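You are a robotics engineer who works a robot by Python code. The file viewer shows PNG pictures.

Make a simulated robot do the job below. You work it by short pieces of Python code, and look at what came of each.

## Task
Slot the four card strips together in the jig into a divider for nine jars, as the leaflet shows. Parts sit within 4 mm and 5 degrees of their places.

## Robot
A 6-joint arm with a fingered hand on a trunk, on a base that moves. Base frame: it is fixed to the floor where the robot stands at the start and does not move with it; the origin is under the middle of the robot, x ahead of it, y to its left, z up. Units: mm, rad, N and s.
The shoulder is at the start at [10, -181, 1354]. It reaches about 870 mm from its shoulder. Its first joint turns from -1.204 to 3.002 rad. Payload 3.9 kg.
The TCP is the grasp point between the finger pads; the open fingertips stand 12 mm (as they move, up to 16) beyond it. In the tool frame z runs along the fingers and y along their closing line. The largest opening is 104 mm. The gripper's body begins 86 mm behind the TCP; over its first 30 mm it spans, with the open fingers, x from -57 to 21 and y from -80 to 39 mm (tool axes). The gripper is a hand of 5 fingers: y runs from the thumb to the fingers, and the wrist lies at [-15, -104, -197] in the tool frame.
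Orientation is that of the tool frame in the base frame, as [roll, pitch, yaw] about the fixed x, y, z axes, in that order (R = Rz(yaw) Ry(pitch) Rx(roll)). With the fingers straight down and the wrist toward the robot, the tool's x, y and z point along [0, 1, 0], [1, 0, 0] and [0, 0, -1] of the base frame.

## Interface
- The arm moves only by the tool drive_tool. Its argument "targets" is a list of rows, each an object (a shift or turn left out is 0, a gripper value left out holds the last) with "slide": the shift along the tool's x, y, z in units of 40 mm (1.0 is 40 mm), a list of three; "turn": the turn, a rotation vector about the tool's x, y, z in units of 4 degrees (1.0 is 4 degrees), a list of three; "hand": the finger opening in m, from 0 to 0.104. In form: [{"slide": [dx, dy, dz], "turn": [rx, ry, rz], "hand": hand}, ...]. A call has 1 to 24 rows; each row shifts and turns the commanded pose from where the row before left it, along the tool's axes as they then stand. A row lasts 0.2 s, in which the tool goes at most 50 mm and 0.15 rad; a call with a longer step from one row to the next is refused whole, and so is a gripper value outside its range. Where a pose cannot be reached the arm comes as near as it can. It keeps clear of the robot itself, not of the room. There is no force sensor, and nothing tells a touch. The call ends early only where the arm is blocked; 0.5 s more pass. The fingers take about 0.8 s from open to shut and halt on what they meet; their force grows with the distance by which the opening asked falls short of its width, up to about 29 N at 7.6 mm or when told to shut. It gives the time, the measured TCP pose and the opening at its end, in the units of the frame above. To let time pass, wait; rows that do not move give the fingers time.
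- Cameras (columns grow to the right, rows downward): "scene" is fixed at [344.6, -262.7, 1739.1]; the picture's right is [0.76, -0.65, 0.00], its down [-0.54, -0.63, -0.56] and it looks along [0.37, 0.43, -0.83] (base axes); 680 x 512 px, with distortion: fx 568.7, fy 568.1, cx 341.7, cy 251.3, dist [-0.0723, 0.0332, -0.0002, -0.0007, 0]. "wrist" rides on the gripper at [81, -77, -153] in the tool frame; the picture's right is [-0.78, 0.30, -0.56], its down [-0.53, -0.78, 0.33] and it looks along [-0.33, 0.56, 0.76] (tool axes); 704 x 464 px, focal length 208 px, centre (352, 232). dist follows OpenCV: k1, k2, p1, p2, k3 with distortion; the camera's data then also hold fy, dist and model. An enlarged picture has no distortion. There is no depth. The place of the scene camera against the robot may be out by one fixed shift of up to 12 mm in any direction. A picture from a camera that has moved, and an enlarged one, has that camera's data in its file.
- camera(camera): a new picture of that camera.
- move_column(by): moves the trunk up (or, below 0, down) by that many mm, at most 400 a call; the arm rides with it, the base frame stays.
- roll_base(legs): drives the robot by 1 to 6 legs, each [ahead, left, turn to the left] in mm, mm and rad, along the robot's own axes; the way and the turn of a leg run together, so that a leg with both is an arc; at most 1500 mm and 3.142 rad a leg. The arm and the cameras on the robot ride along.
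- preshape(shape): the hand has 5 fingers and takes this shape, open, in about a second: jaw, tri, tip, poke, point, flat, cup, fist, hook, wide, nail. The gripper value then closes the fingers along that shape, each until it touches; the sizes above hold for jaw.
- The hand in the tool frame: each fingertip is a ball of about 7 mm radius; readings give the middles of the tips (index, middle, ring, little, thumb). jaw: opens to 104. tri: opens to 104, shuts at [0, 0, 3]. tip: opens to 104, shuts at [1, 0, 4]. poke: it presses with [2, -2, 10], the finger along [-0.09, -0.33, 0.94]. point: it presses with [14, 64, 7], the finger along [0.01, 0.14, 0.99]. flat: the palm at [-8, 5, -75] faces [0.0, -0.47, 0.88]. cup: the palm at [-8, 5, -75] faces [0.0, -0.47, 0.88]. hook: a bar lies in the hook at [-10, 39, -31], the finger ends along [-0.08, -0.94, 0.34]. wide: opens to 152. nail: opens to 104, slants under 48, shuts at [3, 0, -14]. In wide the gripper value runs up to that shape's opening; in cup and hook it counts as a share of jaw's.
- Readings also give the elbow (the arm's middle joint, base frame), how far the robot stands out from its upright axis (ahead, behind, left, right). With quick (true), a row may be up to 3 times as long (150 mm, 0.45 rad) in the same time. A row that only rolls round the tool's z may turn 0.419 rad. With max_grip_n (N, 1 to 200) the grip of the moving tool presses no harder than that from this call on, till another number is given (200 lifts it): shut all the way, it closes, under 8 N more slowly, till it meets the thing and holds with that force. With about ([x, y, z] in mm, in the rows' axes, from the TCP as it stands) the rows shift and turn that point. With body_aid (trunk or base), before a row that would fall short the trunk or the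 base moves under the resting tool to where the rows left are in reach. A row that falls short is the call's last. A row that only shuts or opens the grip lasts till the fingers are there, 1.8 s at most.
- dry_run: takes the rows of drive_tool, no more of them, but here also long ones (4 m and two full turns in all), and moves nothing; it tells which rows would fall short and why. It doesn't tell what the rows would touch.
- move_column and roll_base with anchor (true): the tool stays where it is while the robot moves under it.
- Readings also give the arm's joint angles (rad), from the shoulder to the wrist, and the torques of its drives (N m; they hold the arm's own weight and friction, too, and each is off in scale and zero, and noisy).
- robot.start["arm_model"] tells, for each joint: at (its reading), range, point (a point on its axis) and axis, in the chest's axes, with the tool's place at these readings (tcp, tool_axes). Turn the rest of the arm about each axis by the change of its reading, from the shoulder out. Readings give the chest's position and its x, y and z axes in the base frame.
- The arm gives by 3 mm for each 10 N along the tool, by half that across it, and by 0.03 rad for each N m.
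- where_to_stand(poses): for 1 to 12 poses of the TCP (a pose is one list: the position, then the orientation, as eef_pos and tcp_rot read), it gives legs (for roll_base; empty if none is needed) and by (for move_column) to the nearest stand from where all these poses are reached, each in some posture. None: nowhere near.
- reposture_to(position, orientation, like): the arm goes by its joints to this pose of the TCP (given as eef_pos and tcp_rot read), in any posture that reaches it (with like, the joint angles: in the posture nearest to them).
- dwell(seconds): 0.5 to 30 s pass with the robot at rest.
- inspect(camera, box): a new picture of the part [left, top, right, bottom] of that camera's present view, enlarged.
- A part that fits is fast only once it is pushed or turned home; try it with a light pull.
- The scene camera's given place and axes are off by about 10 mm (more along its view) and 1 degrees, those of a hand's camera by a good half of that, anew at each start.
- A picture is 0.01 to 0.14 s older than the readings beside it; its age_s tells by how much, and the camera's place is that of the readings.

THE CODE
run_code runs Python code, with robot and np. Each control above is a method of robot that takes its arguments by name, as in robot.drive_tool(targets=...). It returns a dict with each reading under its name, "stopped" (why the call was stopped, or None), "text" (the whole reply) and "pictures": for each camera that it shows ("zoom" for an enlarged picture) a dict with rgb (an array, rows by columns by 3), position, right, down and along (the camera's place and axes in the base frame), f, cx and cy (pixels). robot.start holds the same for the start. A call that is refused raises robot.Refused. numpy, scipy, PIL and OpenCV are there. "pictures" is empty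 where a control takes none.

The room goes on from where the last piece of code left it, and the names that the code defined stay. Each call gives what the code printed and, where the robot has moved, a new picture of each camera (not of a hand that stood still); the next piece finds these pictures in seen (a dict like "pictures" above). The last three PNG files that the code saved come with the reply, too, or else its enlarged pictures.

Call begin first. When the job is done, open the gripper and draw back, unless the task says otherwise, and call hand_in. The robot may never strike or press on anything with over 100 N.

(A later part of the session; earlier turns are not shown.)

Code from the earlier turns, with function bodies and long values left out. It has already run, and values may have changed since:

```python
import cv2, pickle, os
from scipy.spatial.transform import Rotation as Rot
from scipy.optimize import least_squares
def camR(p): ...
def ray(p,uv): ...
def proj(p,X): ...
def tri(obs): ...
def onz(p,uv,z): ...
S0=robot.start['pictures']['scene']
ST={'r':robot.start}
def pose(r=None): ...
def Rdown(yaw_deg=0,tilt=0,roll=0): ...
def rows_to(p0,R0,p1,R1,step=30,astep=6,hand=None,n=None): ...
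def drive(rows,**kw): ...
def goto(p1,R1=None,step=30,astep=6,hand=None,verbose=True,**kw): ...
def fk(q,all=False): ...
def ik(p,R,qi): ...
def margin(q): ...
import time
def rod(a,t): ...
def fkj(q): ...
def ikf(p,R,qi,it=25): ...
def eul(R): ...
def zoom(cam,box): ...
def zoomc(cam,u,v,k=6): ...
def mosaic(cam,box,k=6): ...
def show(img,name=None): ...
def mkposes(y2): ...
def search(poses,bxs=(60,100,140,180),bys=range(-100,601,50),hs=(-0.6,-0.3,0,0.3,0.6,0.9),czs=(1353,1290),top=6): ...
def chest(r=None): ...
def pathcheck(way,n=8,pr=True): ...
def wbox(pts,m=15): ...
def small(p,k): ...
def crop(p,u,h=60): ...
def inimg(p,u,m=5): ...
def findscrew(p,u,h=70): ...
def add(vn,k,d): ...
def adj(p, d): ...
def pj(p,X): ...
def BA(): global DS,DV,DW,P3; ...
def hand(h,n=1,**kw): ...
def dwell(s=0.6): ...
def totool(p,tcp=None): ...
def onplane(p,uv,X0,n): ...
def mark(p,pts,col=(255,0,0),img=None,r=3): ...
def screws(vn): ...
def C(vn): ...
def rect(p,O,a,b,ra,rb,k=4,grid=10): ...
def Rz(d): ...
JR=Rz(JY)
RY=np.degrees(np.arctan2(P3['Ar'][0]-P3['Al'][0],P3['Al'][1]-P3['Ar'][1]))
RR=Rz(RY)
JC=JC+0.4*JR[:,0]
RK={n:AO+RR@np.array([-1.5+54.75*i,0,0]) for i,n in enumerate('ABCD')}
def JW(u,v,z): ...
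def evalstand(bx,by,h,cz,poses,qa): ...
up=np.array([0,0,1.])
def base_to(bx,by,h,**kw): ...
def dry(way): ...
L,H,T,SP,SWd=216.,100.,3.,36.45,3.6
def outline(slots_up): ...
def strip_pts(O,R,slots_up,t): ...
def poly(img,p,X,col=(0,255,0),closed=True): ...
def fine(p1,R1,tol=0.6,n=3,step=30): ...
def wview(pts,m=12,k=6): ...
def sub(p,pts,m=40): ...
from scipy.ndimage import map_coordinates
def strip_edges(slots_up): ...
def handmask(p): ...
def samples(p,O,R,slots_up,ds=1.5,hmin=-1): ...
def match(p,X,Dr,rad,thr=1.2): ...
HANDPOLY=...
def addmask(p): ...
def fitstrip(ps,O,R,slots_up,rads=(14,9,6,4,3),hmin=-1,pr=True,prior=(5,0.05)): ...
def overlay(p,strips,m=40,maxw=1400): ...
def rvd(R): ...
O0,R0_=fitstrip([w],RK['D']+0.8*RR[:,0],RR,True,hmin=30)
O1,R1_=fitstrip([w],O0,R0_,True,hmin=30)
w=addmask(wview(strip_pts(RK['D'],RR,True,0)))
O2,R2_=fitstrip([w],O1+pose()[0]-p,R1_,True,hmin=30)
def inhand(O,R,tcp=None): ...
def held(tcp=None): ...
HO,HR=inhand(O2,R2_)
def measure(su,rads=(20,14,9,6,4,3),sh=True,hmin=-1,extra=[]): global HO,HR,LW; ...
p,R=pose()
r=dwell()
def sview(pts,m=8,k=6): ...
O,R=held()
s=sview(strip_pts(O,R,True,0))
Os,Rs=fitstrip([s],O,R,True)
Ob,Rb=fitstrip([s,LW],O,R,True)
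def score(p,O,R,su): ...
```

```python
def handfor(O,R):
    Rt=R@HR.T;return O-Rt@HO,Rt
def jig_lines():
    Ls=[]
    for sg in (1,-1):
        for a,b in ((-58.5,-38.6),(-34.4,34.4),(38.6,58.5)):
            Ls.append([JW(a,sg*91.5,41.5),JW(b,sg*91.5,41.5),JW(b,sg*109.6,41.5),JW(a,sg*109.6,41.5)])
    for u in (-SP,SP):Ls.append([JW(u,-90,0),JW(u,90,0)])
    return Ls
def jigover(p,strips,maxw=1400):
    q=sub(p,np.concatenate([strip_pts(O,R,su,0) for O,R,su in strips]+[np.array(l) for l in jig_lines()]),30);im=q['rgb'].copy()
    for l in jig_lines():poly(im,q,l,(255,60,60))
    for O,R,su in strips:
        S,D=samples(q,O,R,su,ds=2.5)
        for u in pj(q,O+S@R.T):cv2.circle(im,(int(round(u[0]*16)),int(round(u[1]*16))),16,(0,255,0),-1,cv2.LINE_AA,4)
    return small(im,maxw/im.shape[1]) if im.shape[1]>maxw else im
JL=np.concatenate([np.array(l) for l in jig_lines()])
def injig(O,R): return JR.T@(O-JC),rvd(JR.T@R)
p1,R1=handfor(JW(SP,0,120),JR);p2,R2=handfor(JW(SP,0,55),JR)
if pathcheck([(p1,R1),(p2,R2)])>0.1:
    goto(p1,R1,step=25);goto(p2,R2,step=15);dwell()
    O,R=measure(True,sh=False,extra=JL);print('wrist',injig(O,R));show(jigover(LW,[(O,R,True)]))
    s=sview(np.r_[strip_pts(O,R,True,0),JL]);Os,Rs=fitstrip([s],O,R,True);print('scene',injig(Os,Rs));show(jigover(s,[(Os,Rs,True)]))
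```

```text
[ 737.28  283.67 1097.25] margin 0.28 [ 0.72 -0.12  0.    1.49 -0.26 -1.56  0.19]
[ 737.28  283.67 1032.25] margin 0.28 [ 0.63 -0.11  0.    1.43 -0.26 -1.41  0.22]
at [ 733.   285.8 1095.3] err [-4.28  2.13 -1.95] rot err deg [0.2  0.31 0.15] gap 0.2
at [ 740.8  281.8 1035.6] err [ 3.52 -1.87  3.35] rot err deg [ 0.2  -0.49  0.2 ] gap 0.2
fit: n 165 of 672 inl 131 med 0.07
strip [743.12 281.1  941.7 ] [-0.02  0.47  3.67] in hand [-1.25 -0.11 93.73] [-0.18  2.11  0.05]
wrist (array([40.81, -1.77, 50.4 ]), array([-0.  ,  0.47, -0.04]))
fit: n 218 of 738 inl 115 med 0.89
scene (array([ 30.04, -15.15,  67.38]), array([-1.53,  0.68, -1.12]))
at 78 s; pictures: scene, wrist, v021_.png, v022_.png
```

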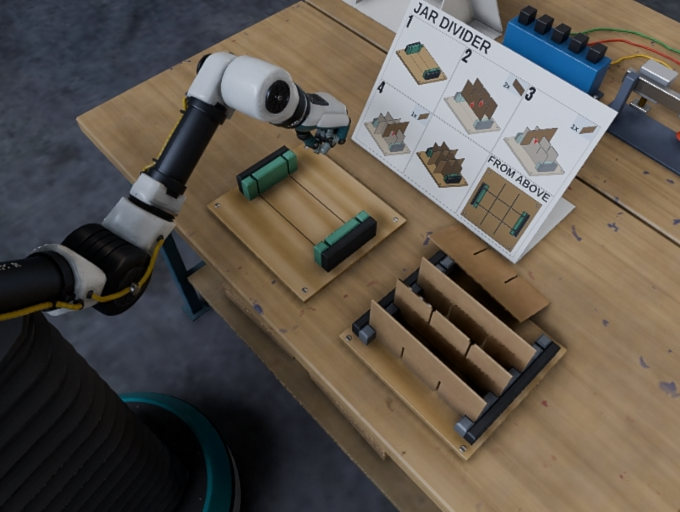

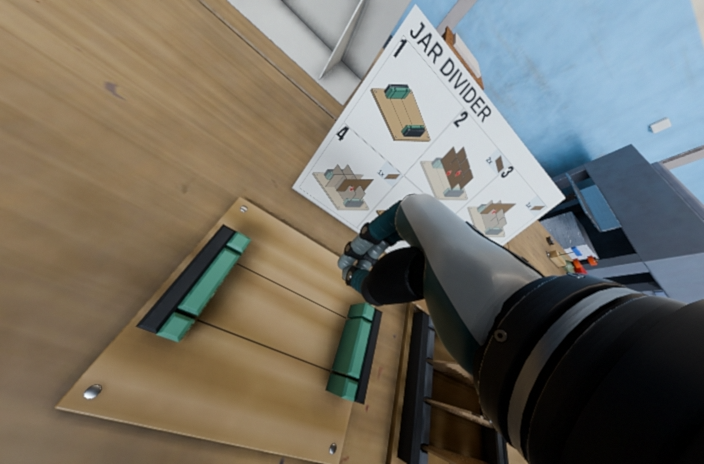

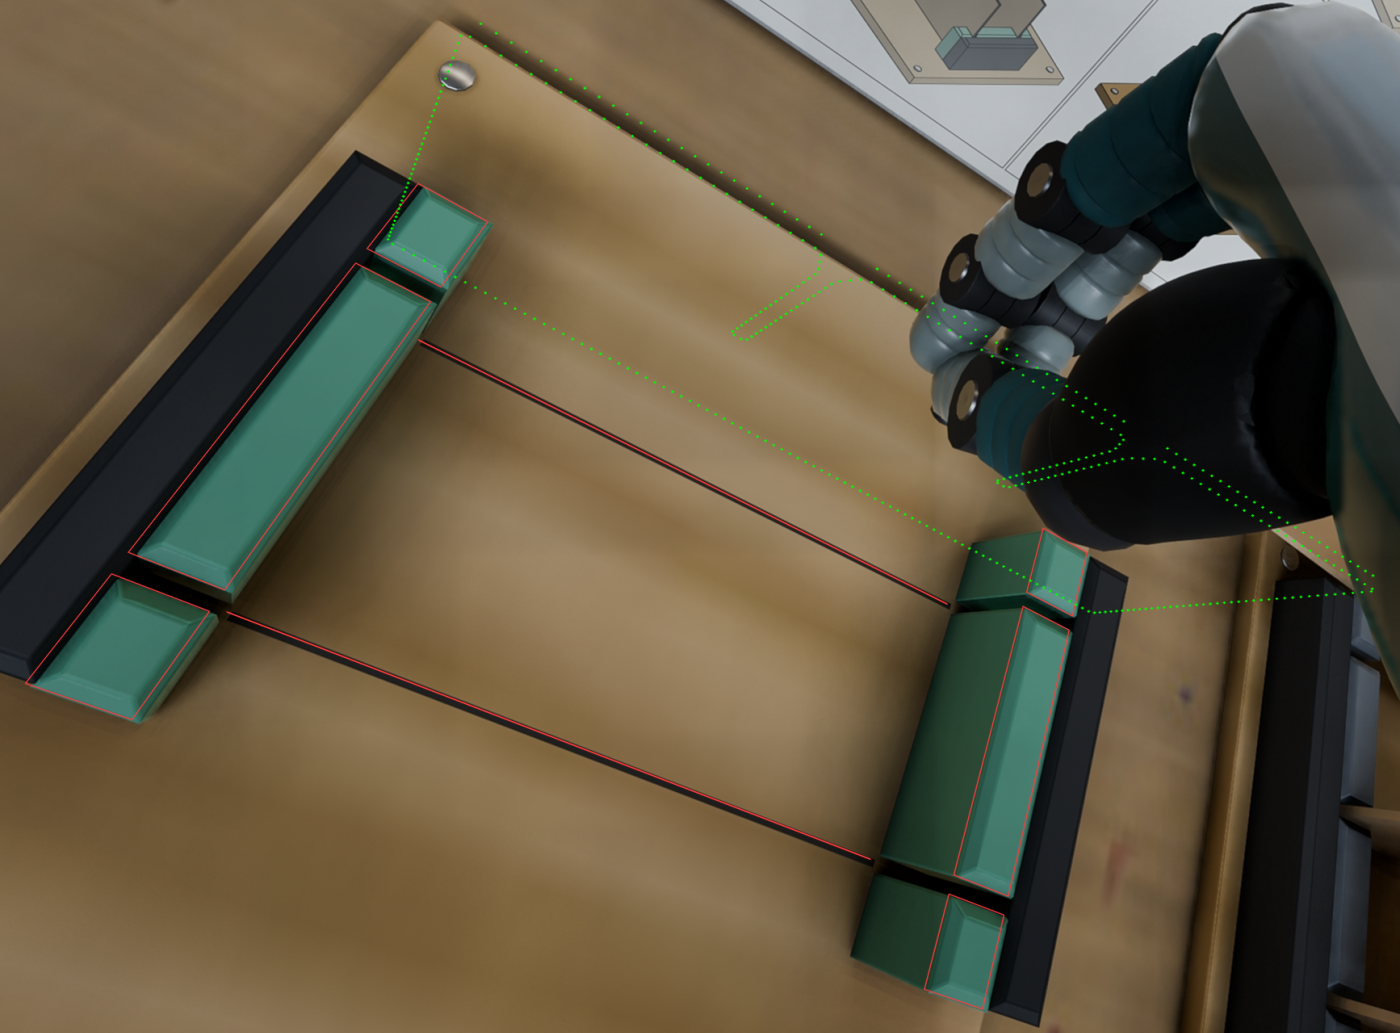

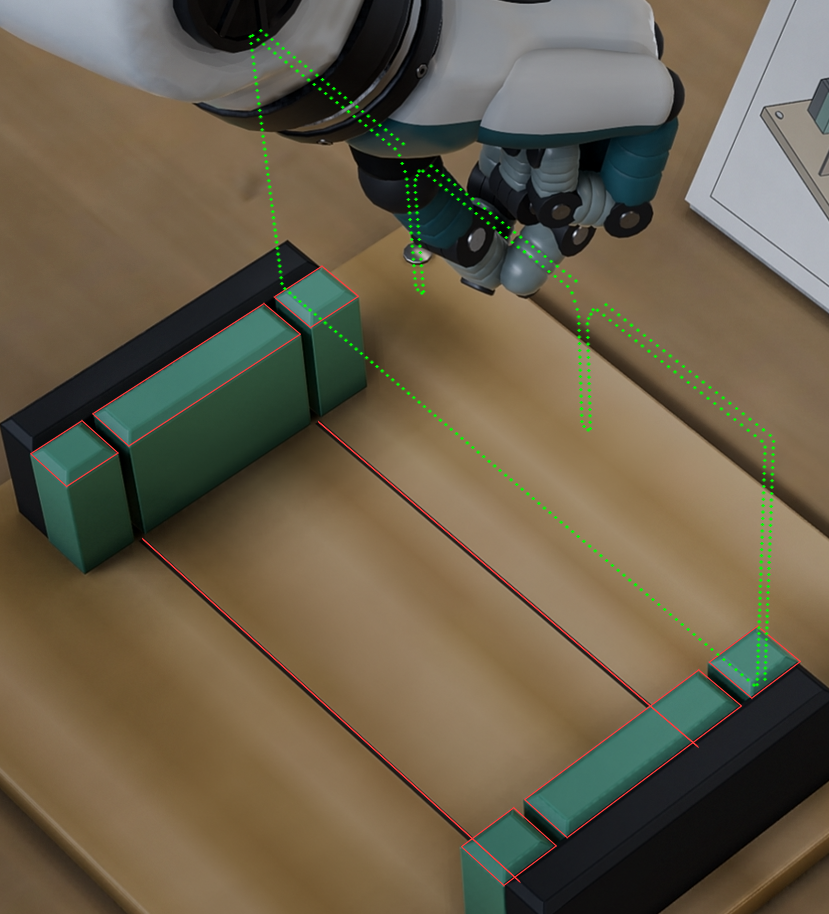

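```python
print(ST['r']['text'])
SF=adj(mosaic('scene',[400,200,590,380]),DS);show(SF)
```

```text
t: 78.2
eef_pos: [740.5, 281.9, 1035.4]
tcp_rot: [3.113, -0.003, 1.634]
finger_gap: 0.2
shape: tri
fingertips: [[7.8, 4.4, 3.4], [-9.5, 3.2, 2.3], [-25.1, -3.4, -66.0], [-36.9, -5.9, -70.4], [-0.1, -3.2, 1.3]]
joint angles: [0.628, -0.108, 0.0, 1.435, -0.251, -1.405, 0.22]
joint torques: [11.86, -1.22, 0.15, 5.98, -0.89, 0.87, 0.04]
elbow: [347.0, 233.1, 1106.5]
trunk travel left (down, up): [-457.0, 0.0]
robot x, y, heading: [89.6, 312.4, 0.287]
stands out: [661.0, 315.0, 284.0, 295.0]
chest position: [62.0, 299.4, 1353.3]
chest axes: [[0.9586, 0.2848, -0.0015], [-0.2848, 0.9586, 0.0018], [0.002, -0.0013, 1.0]]
at 78 s; pictures: v023_.png
```

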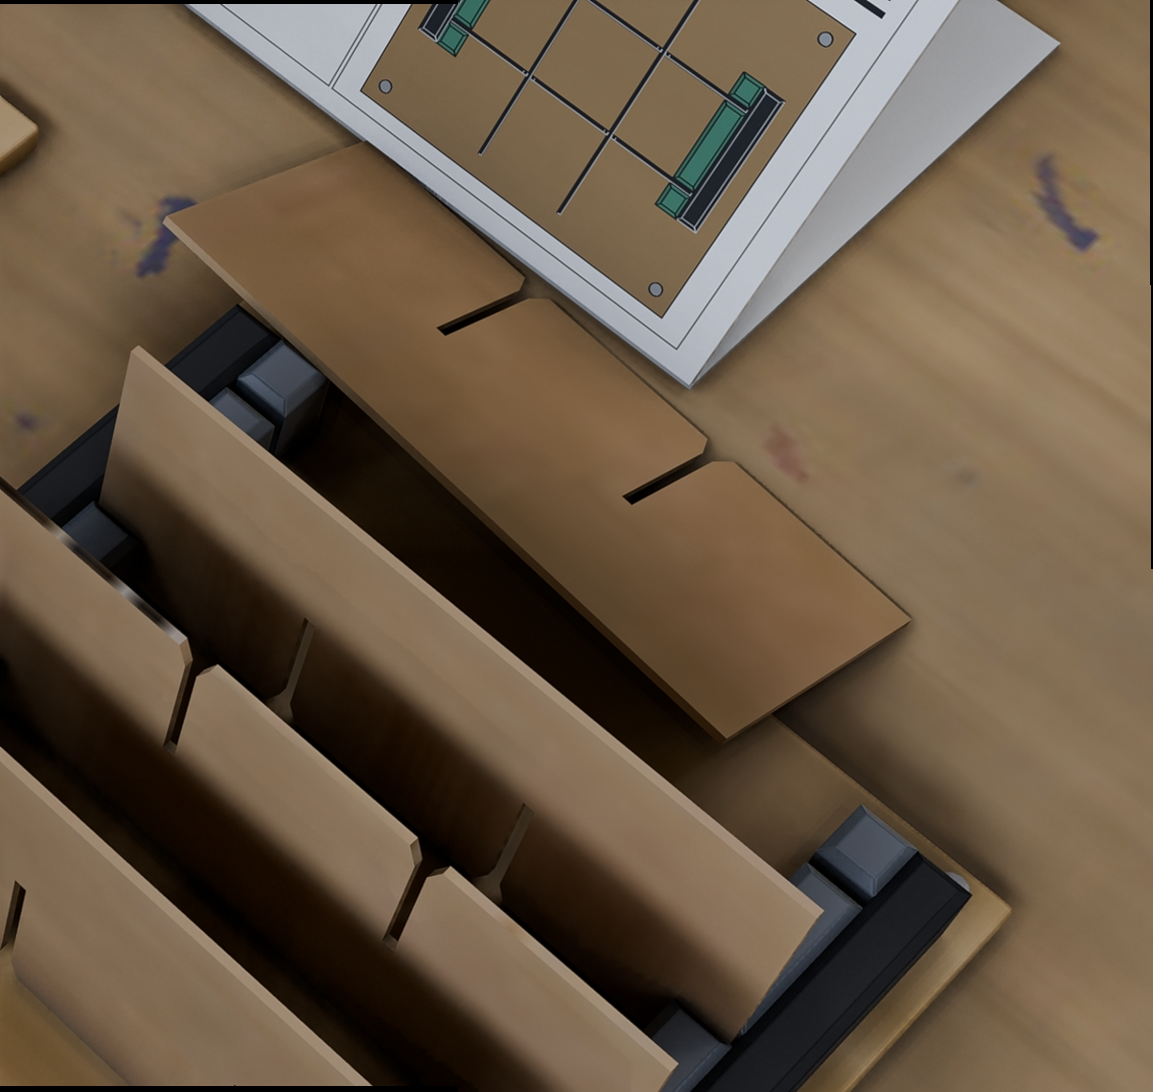

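```python
def pnp(p,X,U,O,R):
    X=np.array(X,float);U=np.array(U,float)
    def f(x):return (pj(p,O+x[:3]+X@(Rot.from_rotvec(x[3:]).as_matrix()@R).T)-U).ravel()
    s=least_squares(f,np.zeros(6),x_scale=[1,1,1,.01,.01,.01]);print('pnp res',np.abs(s.fun).max())
    return O+s.x[:3],Rot.from_rotvec(s.x[3:]).as_matrix()@R
Ri=RR@rod([0,1,0],np.radians(115))
OF,RF=pnp(SF,[(-1.5,108,0),(-1.5,-108,0),(-1.5,-108,100),(-1.5,108,100),(-1.5,SP,49.7),(-1.5,-SP,49.7)],[(166,216),(724,737),(911,618),(364,141),(441,330),(626,498)],np.array([830,-30,920.]),Ri)
OF,RF=fitstrip([SF],OF,RF,True,rads=(6,4,3));print(OF,rvd(RF),RF)
print([OF+RF@np.array([0,a,b]) for a,b in [(108,0),(-108,0),(108,100),(-108,100)]])
show(overlay(SF,[(OF,RF,True)]))
hand(0.022)
goto(JW(SP,0,170),Rdown(RY));goto(RK['B']+170*up,Rdown(RY));fine(RK['B']+125*up+0.8*RR[:,0],Rdown(RY),tol=1,n=1)
w=addmask(wview(strip_pts(RK['B'],RR,True,0)))
O0,R0_=fitstrip([w],RK['B']+0.8*RR[:,0],RR,True,hmin=30);print('B',O0,rvd(R0_),'tcp',pose()[0])
```

```text
pnp res 2.5619928109944112
fit: n 750 of 752 inl 673 med 0.06
[821.27 -21.69 919.17] [  1.12 112.64  -0.54] [[-0.38  0.02  0.92]
 [ 0.01  1.   -0.02]
 [-0.92  0.   -0.38]]
[array([823.23,  86.29, 919.44]), array([ 819.31, -129.67,  918.9 ]), array([915.51,  84.71, 880.94]), array([ 911.59, -131.25,  880.4 ])]
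at [ 738.4  285.3 1060.6] err [-0.26  2.72 -0.7 ] rot err deg [-0.31  0.36 -0.21] gap 21.2
at [ 696.7  -85.1 1058.6] err [-0.4  -3.35 -2.9 ] rot err deg [ 0.18 -0.08 -0.15] gap 21.2
at [ 698.4  -82.3 1016. ] err [ 0.5  -0.61 -0.5 ] rot [-0.25  0.25 -0.15]
fit: n 259 of 488 inl 247 med 0.01
B [698.18 -81.2  891.64] [-0.07  0.15  3.83] tcp [ 698.4  -82.3 1016. ]
at 87 s; pictures: scene, wrist, v024_.png
```

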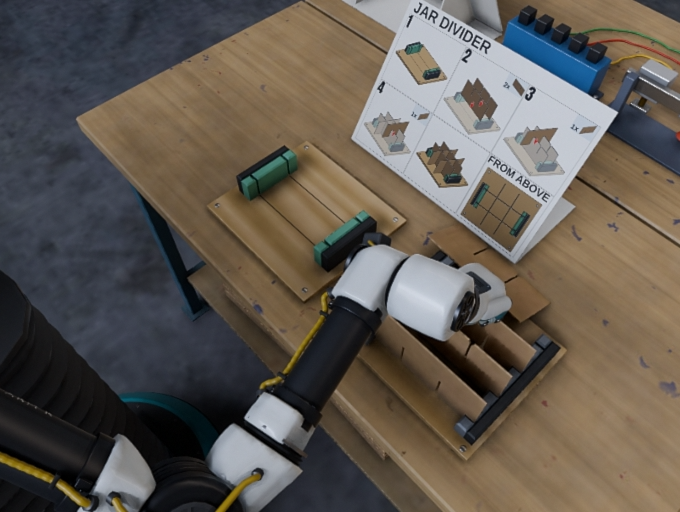

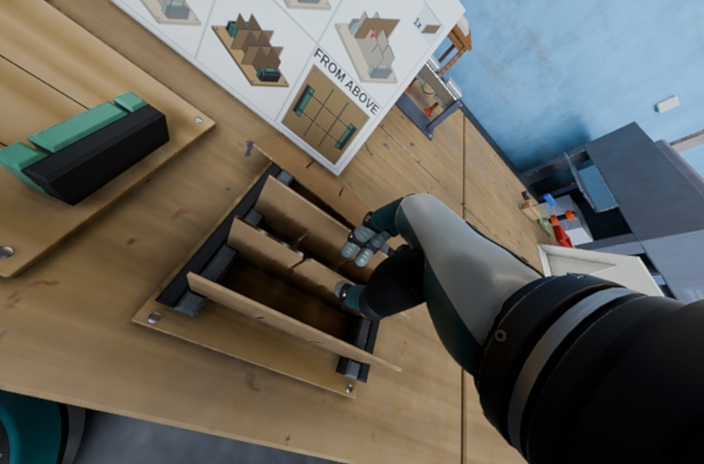

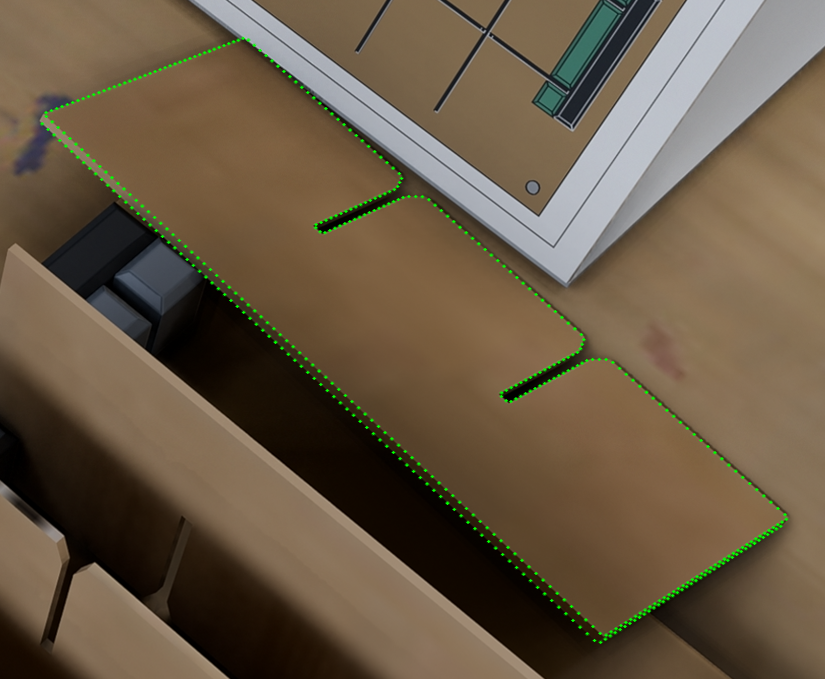

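```python
hand(0.018)
G=O0+80*up
goto(G,Rdown(RY),step=10);dwell()
r=hand(0.0,max_grip_n=15);r=dwell();print(r['finger_gap'],r['fingertips'],r['eef_pos'])
HO,HR=inhand(O0,R0_)
def st(tag):
    r=ST['r'];print(tag,'t',r['t'],'gap',r['finger_gap'],[r['fingertips'][i] for i in (0,1,4)]);measure(True,rads=(12,8,5,3),sh=False,hmin=30)
st('closed')
p,R=pose();goto(p+10*up,R,step=4);dwell();st('lifted')
dwell(15);st('15 s')
drive([{'slide':[0,0,-0.25]},{'slide':[0,0,0.25]}]*4);dwell();st('shaken')
show(overlay(LW,[(*held(),True)]))
```

```text
at [699.5 -81.3 972. ] err [ 1.32 -0.1   0.36] rot err deg [ 0.23 -0.08  0.02] gap 19.0
0.3 [[8.7, 3.5, 3.9], [-9.3, 4.4, 2.7], [-25.6, -5.9, -65.1], [-36.9, -6.9, -70.9], [-0.8, -8.2, 2.7]] [699.7, -81.7, 972.2]
closed t 92.6 gap 0.3 [[8.7, 3.5, 3.9], [-9.3, 4.4, 2.7], [-0.8, -8.2, 2.7]]
fit: n 249 of 488 inl 239 med 0.37
strip [698.07 -81.31 892.62] [-0.49  0.12  3.7 ] in hand [ 0.09 -1.65 79.58] [-0.77  0.17  0.25]
at [698.1 -80.6 980.2] err [-1.6  1.1 -2. ] rot err deg [ 0.   -0.06 -0.  ] gap 0.3
lifted t 94.3 gap 0.3 [[8.7, 3.5, 3.9], [-9.3, 4.4, 2.7], [-0.8, -8.2, 2.7]]
fit: n 165 of 488 inl 134 med 0.44
strip [694.83 -79.48 899.47] [0.36 0.78 4.31] in hand [ 0.91 -3.25 80.54] [0.09 0.8  0.86]
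15 s t 109.3 gap 0.0 [[8.1, 3.8, 3.9], [-7.5, 4.0, 4.1], [0.0, -9.3, 3.2]]
fit: n 163 of 488 inl 138 med 0.40
strip [694.94 -79.26 899.48] [0.81 0.5  4.32] in hand [ 1.24 -3.32 80.73] [0.53 0.51 0.87]
shaken t 111.9 gap 0.0 [[9.7, 2.7, 4.2], [-8.9, 4.5, 3.0], [0.0, -9.3, 3.2]]
fit: n 249 of 488 inl 239 med 0.26
strip [697.19 -81.58 902.34] [-0.96 -0.21  3.7 ] in hand [-0.82 -0.98 79.25] [-1.25 -0.14  0.25]
at 112 s; pictures: scene, wrist, v025_.png
```

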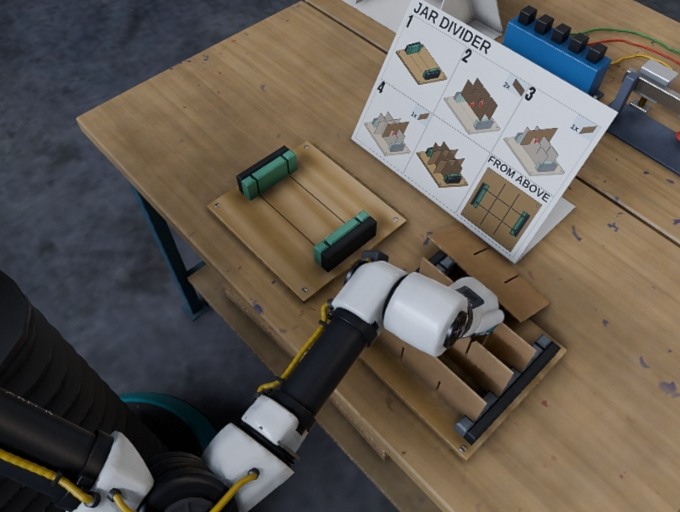

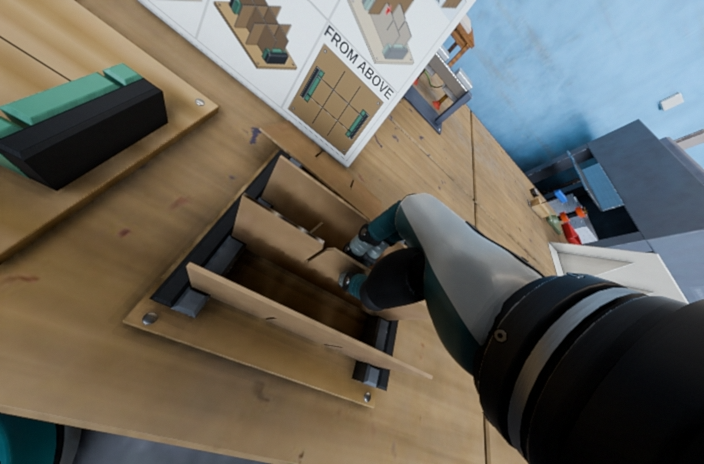

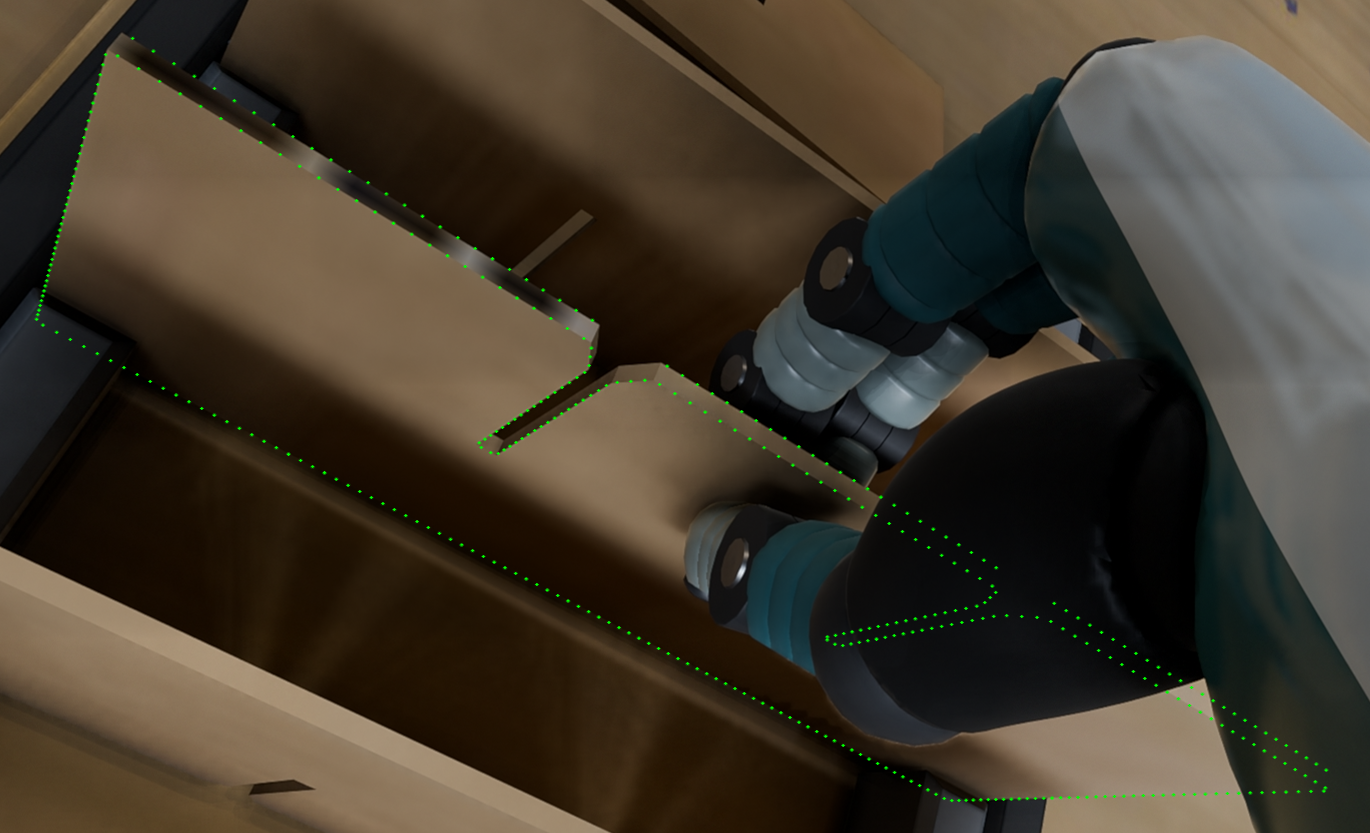

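```python
p,R=pose();goto(p+22*up,R,step=6);dwell()
def st(tag,su=True,rads=(12,8,5,3),hmin=-1):
    r=ST['r'];print(tag,'t',r['t'],'gap',r['finger_gap'],[r['fingertips'][i] for i in (0,1,4)]);return measure(su,rads=rads,sh=False,hmin=hmin)
st('above')
drive([{'slide':[0.6,0,0]},{'slide':[-0.6,0,0]},{'slide':[-0.6,0,0]},{'slide':[0.6,0,0]}]*2);dwell();st('side')
drive([{'slide':[0.3,0.1,0],'turn':[0.2,0.1,0.1]},{'slide':[-0.3,-0.1,0],'turn':[-0.2,-0.1,-0.1]}]*3);dwell();st('turn')
show(overlay(LW,[(*held(),True)],maxw=1000))
```

```text
at [ 699.2  -81.7 1003.9] err [ 1.1 -0.6  0.3] rot err deg [ 0.   -0.06  0.17] gap 0.0
above t 113.8 gap 0.0 [[9.7, 2.7, 4.2], [-8.9, 4.5, 3.0], [0.0, -9.3, 3.2]]
fit: n 158 of 672 inl 107 med 0.41
strip [699.08 -81.86 924.95] [-0.42 -0.77  4.33] in hand [-0.46 -0.15 78.85] [-0.73 -0.67  0.71]
side t 116.6 gap 0.0 [[10.3, 2.1, 3.7], [-8.0, 5.0, 4.3], [0.0, -9.3, 3.2]]
fit: n 82 of 672 inl 42 med 0.98
strip [697.41 -78.67 928.94] [ 1.46 -1.26  5.48] in hand [ 1.56 -0.19 76.46] [ 1.14 -1.21  1.87]
turn t 119.6 gap 0.0 [[10.7, 0.5, 2.8], [-9.4, 4.9, 3.8], [0.1, -10.3, 2.8]]
fit: n 88 of 672 inl 43 med 1.04
strip [695.89 -80.24 929.83] [ 0.57 -1.45  5.94] in hand [-0.16 -1.78 71.67] [ 0.41 -1.5   2.09]
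at 120 s; pictures: scene, wrist, v026_.png
```

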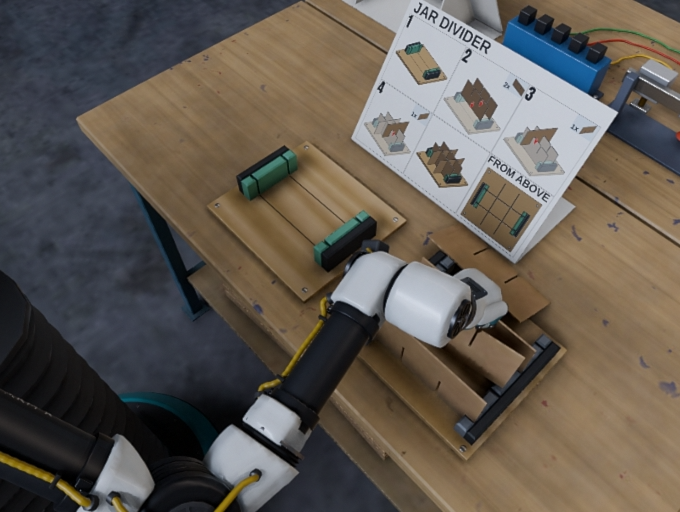

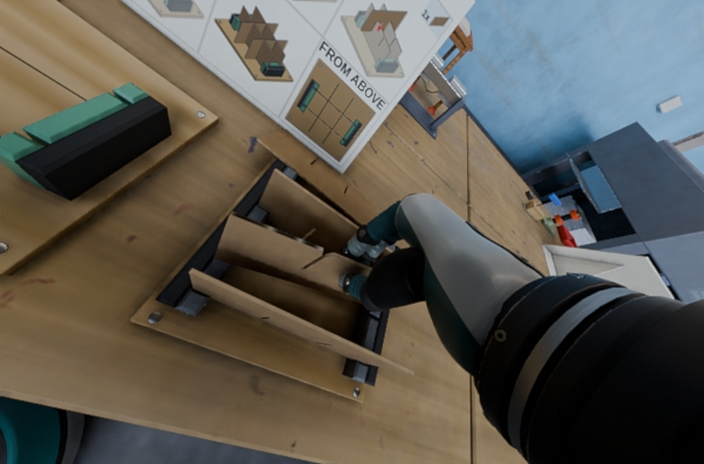

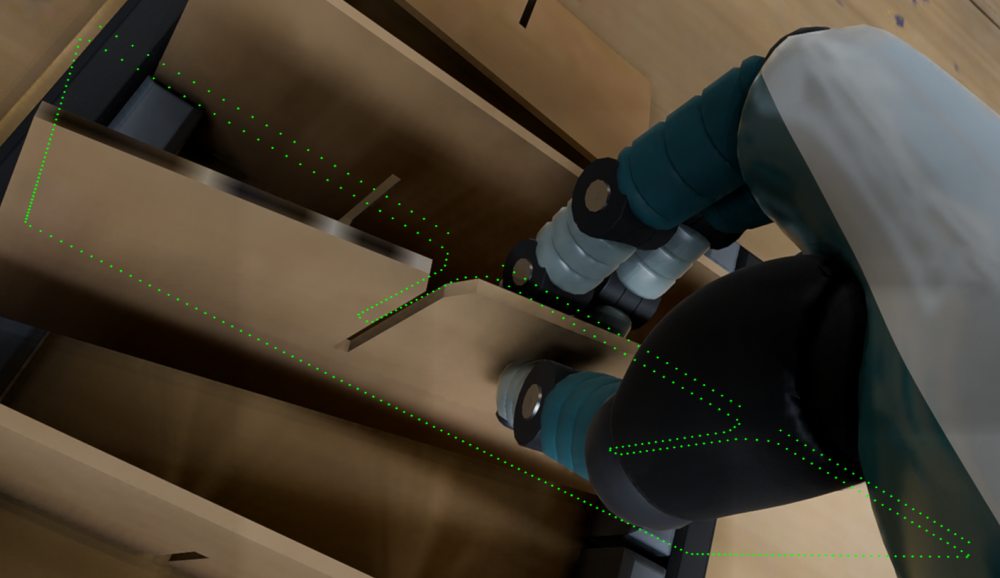

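```python
def gradimg(p):
    if 'gr' not in p:
        im=cv2.GaussianBlur(p['rgb'].astype(np.float32),(0,0),1.5)
        gx=cv2.Sobel(im,cv2.CV_32F,1,0)/8;gy=cv2.Sobel(im,cv2.CV_32F,0,1)/8
        J=np.stack([(gx*gx).sum(-1),(gx*gy).sum(-1),(gy*gy).sum(-1)],-1);m=J[...,0]+J[...,2]
        J=J/(m+1.0)[...,None]
        if p.get('mask') is not None:J[p['mask']]=0
        p['gr']=cv2.GaussianBlur(np.stack([J[...,0]-J[...,2],2*J[...,1]],-1),(0,0),4)
    return p['gr']
def gscore(p,O,R,S,D):
    g=gradimg(p);X=O+S@R.T;u=pj(p,X);d=pj(p,X+D@R.T)-u;l=np.linalg.norm(d,axis=1);d/=l[:,None]
    ui=np.round(u).astype(int);ok=(ui[:,0]>=0)&(ui[:,1]>=0)&(ui[:,0]<g.shape[1])&(ui[:,1]<g.shape[0])
    v=g[ui[ok,1],ui[ok,0]];d=d[ok]
    return -(v[:,0]*(d[:,0]**2-d[:,1]**2)+v[:,1]*2*d[:,0]*d[:,1]).sum()/len(S)
def globalfit(p,O,R,su,piv,ang=(4,8,8),sh=(2,2,2),N=6000,hmin=-1):
    from scipy.optimize import minimize
    S,D=samples(p,O,R,su,ds=3,hmin=hmin);rng=np.random.default_rng(0)
    def ap(x):
        Q=R@Rot.from_rotvec(np.radians(x[3:])).as_matrix()@R.T;return piv+R@x[:3]+Q@(O-piv),Q@R
    sg=np.r_[sh,ang];X=rng.normal(size=(N,6))*sg*rng.uniform(0.1,1,(N,1));X[0]=0
    sc=np.array([gscore(p,*ap(x),S,D) for x in X]);best=[]
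    for i in np.argsort(-sc)[:12]:
        x=X[i];s=sc[i]
        for k in range(300):
            y=x+rng.normal(size=6)*0.6*(rng.random(6)<0.5);t=gscore(p,*ap(y),S,D)
            if t>s:x,s=y,t
        best.append((s,x))
    best.sort(key=lambda a:-a[0]);out=[]
    for s,x in best[:4]:
        a,b=fitstrip([p],*ap(x),su,rads=(7,4,3),pr=False,hmin=hmin);out.append((score(p,a,b,su),a,b))
    out.sort(key=lambda a:-a[0]);print('scores',[round(float(o[0]),2) for o in out],end=' ')
    return out[0][1:]
def measure2(su,sh=True,hmin=-1,extra=[],ang=(4,8,8),m=35,shift=(2,2,2)):
    global HO,HR,LW
    O,R=held();w=addmask(wview(np.r_[strip_pts(O,R,su,0),np.array(extra).reshape(-1,3)],m));LW=w
    O,R=globalfit(w,O,R,su,pose()[0],ang=ang,sh=shift,hmin=hmin);HO,HR=inhand(O,R)
    print('strip',O,rvd(R),'in hand',HO,rvd(Rdown(0)@HR))
    if sh:show(overlay(w,[(O,R,su)],maxw=1100))
    return O,R
HO,HR=np.array([0,-1.,80]),Rdown(0).T@Rz(10)
t=time.time();measure2(True);print(time.time()-t)
```

```text
scores [0.43, 0.43, 0.42, 0.42] strip [690.28 -78.61 923.38] [ 1.61  3.45 14.89] in hand [ 1.83 -7.25 78.13] [ 1.6   3.37 11.04]
14.607901811599731
at 120 s; pictures: v027_.png
```

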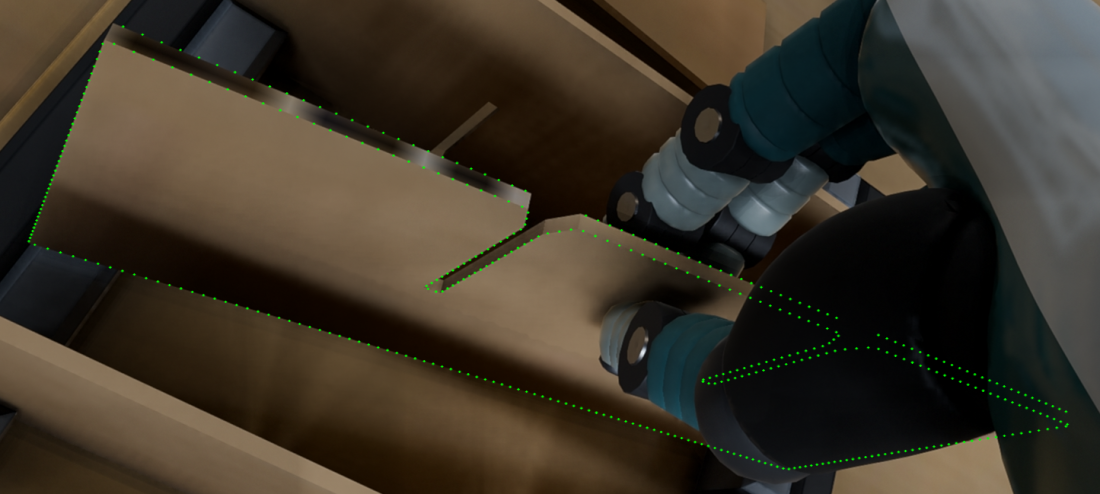

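```python
for n in RK:RK[n]=RK[n]+np.array([1.0,0.5,0])
RY=3.72;RR=Rz(RY)
p1,R1=handfor(RK['B']+31*up,RR);goto(p1,R1,astep=2);r=dwell(0.5);print(r['fingertips'])
O,R=measure2(True,ang=(2,3,4),m=20);print(RR.T@(O-RK['B']),rvd(RR.T@R))
```

```text
at [ 700.9  -82.2 1000.8] err [ 0.36 -0.54 -0.14] rot err deg [-0.26 -0.28 -0.13] gap 0.8
[[7.3, 4.3, 3.8], [-8.9, 3.3, 2.9], [-24.8, -4.0, -65.5], [-36.7, -4.5, -70.9], [3.5, -8.7, 2.5]]
scores [0.58, 0.34, 0.18, 0.17] strip [703.04 -80.06 921.98] [  0.07  -1.73 -11.8 ] in hand [ 4.75 -3.28 78.68] [ 1.54  2.04 -4.38]
[ 5.01  0.87 30.48] [  0.02  -1.73 -15.52]
at 122 s; pictures: scene, wrist, v028_.png
```

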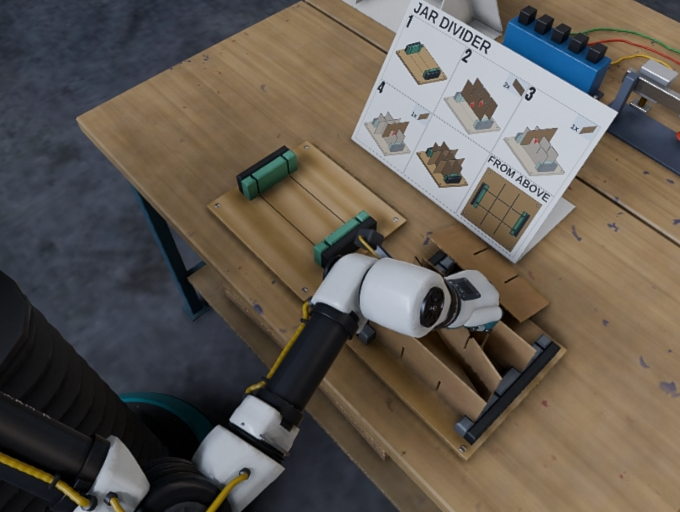

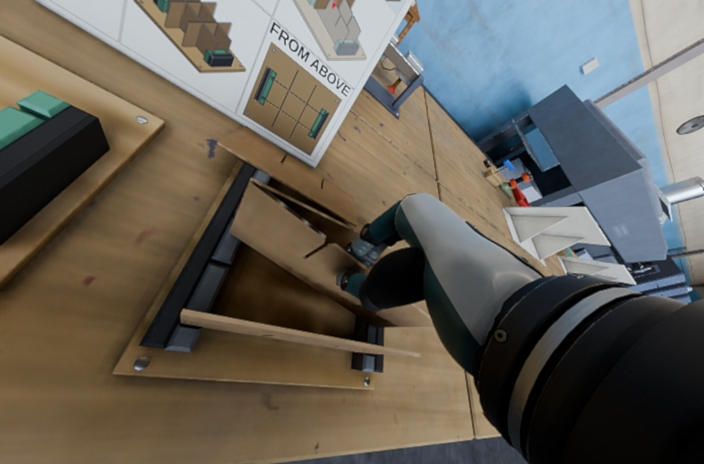

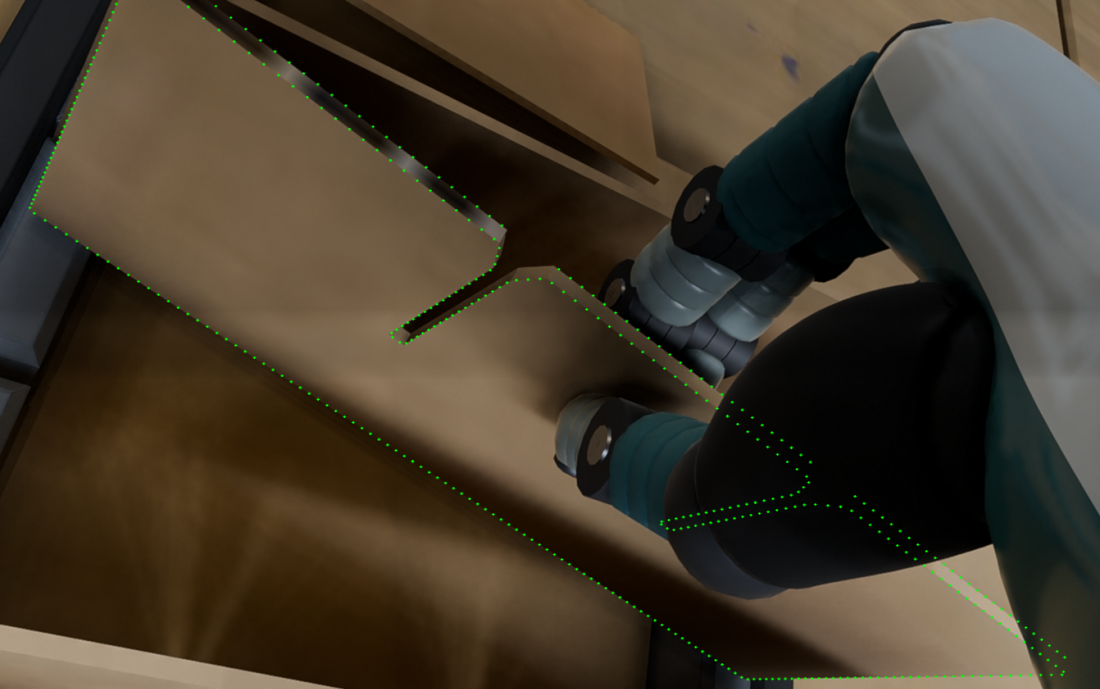

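```python
def tp(tag=''):
    r=ST['r'];f=np.array(r['fingertips']);print(tag,'t',r['t'],'gap',r['finger_gap'],f[0],f[1],f[4],'yaw %.1f'%np.degrees(np.arctan2(f[1,1]-f[0,1],f[0,0]-f[1,0])))
goto(RK['B']+110*up+2*RR[:,0],Rdown(RY),astep=2);tp('moved')
for i in range(4):dwell(1);tp()
drive([{'slide':[0,0,0]}]*2,max_grip_n=200);tp('uncapped')
for i in range(4):dwell(1);tp()
O,R=measure2(True,ang=(2,3,8),m=30);print(RR.T@(O-RK['B']),rvd(RR.T@R))
```

```text
at [ 700.6  -79.8 1002.5] err [0.51 1.32 1.  ] rot err deg [0.51 0.07 0.02] gap 0.0
moved t 123.5 gap 0.0 [9.5 3.1 4.4] [-7.5  3.6  4.5] [ 1.7 -8.9  3.1] yaw 1.7
 t 124.5 gap 0.0 [9.5 3.1 4.4] [-7.5  3.6  4.5] [ 1.7 -8.9  3.1] yaw 1.7
 t 125.5 gap 0.0 [7.6 2.7 3.3] [-8.6  4.2  3.3] [ 1.4 -8.6  3.3] yaw 5.3
 t 126.5 gap 0.0 [7.6 2.7 3.3] [-8.6  4.2  3.3] [ 1.4 -8.6  3.3] yaw 5.3
 t 127.5 gap 0.0 [7.6 2.7 3.3] [-8.6  4.2  3.3] [ 1.4 -8.6  3.3] yaw 5.3
uncapped t 128.3 gap 0.0 [9.2 3.1 3.3] [-7.9  3.7  3.8] [ 0.4 -8.1  2. ] yaw 2.0
 t 129.3 gap 0.0 [9.8 3.3 3.9] [-9.4  4.8  3.5] [ 0.4 -8.1  2. ] yaw 4.5
 t 130.3 gap 0.0 [9.8 3.3 3.9] [-9.4  4.8  3.5] [ 0.4 -8.1  2. ] yaw 4.5
 t 131.3 gap 0.0 [9.8 3.3 3.9] [-9.4  4.8  3.5] [ 0.4 -8.1  2. ] yaw 4.5
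 t 132.3 gap 0.0 [9.8 3.3 3.9] [-9.4  4.8  3.5] [ 0.4 -8.1  2. ] yaw 4.5
scores [0.42, 0.24, 0.24, 0.24] strip [689.72 -74.48 924.47] [3.33 7.2  9.15] in hand [  5.47 -10.37  78.08] [3.1  7.08 5.5 ]
[-7.93  7.3  32.97] [3.56 7.09 5.43]
at 132 s; pictures: scene, wrist, v029_.png
```

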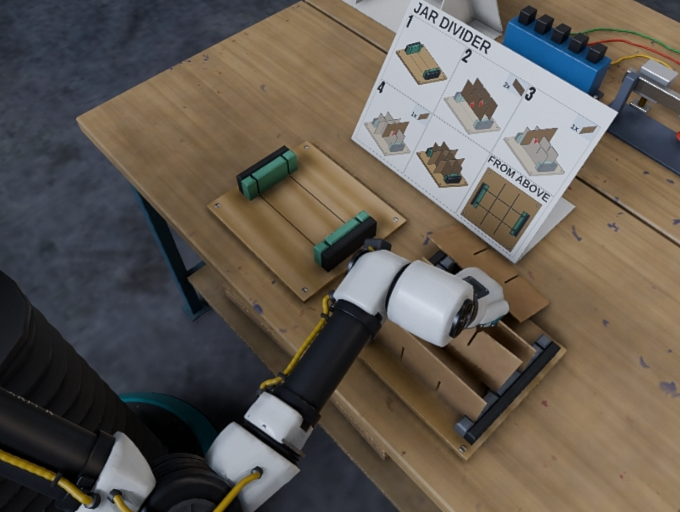

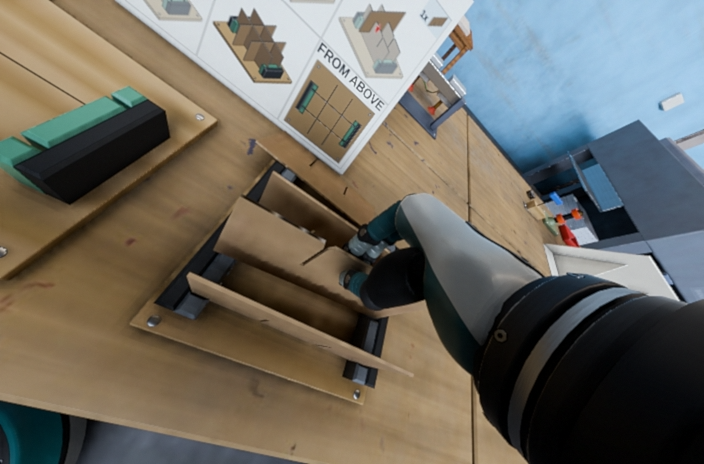

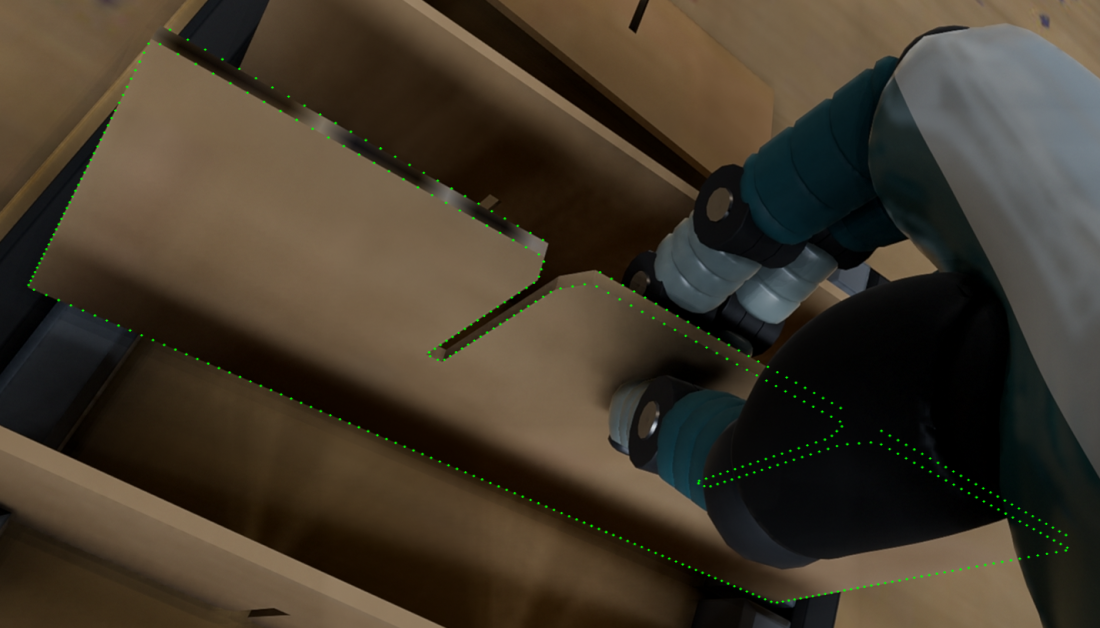

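```python
p,R=pose();goto(p+8*up+3*RR[:,0],R,step=6);dwell();tp();measure2(True,sh=False,ang=(2,3,4),m=25)
drive([{'slide':[0.3,0,0]},{'slide':[-0.3,0,0]},{'slide':[-0.3,0,0]},{'slide':[0.3,0,0]}]*2);dwell();tp();measure2(True,sh=False,ang=(2,3,4),m=25)
drive([{'turn':[0,0,0.5]}]*3);dwell();tp();measure2(True,sh=False,ang=(2,3,4),m=25)
dwell(10);tp();measure2(True,sh=True,ang=(2,3,4),m=25)
```

```text
at [ 704.1  -81.1 1010.2] err [ 0.61 -1.39 -0.3 ] rot err deg [ 0.12 -0.06  0.11] gap 0.0
 t 133.7 gap 0.0 [8.3 2.5 4.4] [-7.6  5.   3.9] [ 1.  -7.9  2.2] yaw 8.9
scores [0.26, 0.26, 0.26, 0.26] strip [697.29 -75.09 932.11] [3.53 3.86 7.46] in hand [ 5.8  -6.46 78.14] [3.19 3.79 3.82]
 t 136.4 gap 0.0 [8.3 2.5 4.4] [-9.1  3.7  2.6] [ 0.8 -7.1  2.3] yaw 3.9
scores [0.27, 0.27, 0.25, 0.24] strip [698.57 -77.06 931.31] [2.64 3.68 6.25] in hand [ 2.58 -4.38 79.81] [2.3  3.64 2.62]
 t 138.2 gap 0.0 [8.3 2.5 4.4] [-9.1  3.7  2.6] [ 0.8 -7.1  2.3] yaw 3.9
scores [0.52, 0.52, 0.24, 0.24] strip [692.79 -76.73 931.71] [1.84 7.11 0.19] in hand [  2.71 -11.14  78.67] [1.53 7.29 2.46]
 t 148.2 gap 0.0 [8.3 2.5 4.4] [-9.1  3.7  2.6] [ 0.8 -7.1  2.3] yaw 3.9
scores [0.23, 0.22, 0.22, 0.22] strip [696.65 -76.14 932.12] [2.57 4.57 1.3 ] in hand [ 3.44 -7.31 78.37] [2.31 4.77 3.56]
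at 148 s; pictures: scene, wrist, v030_.png
```

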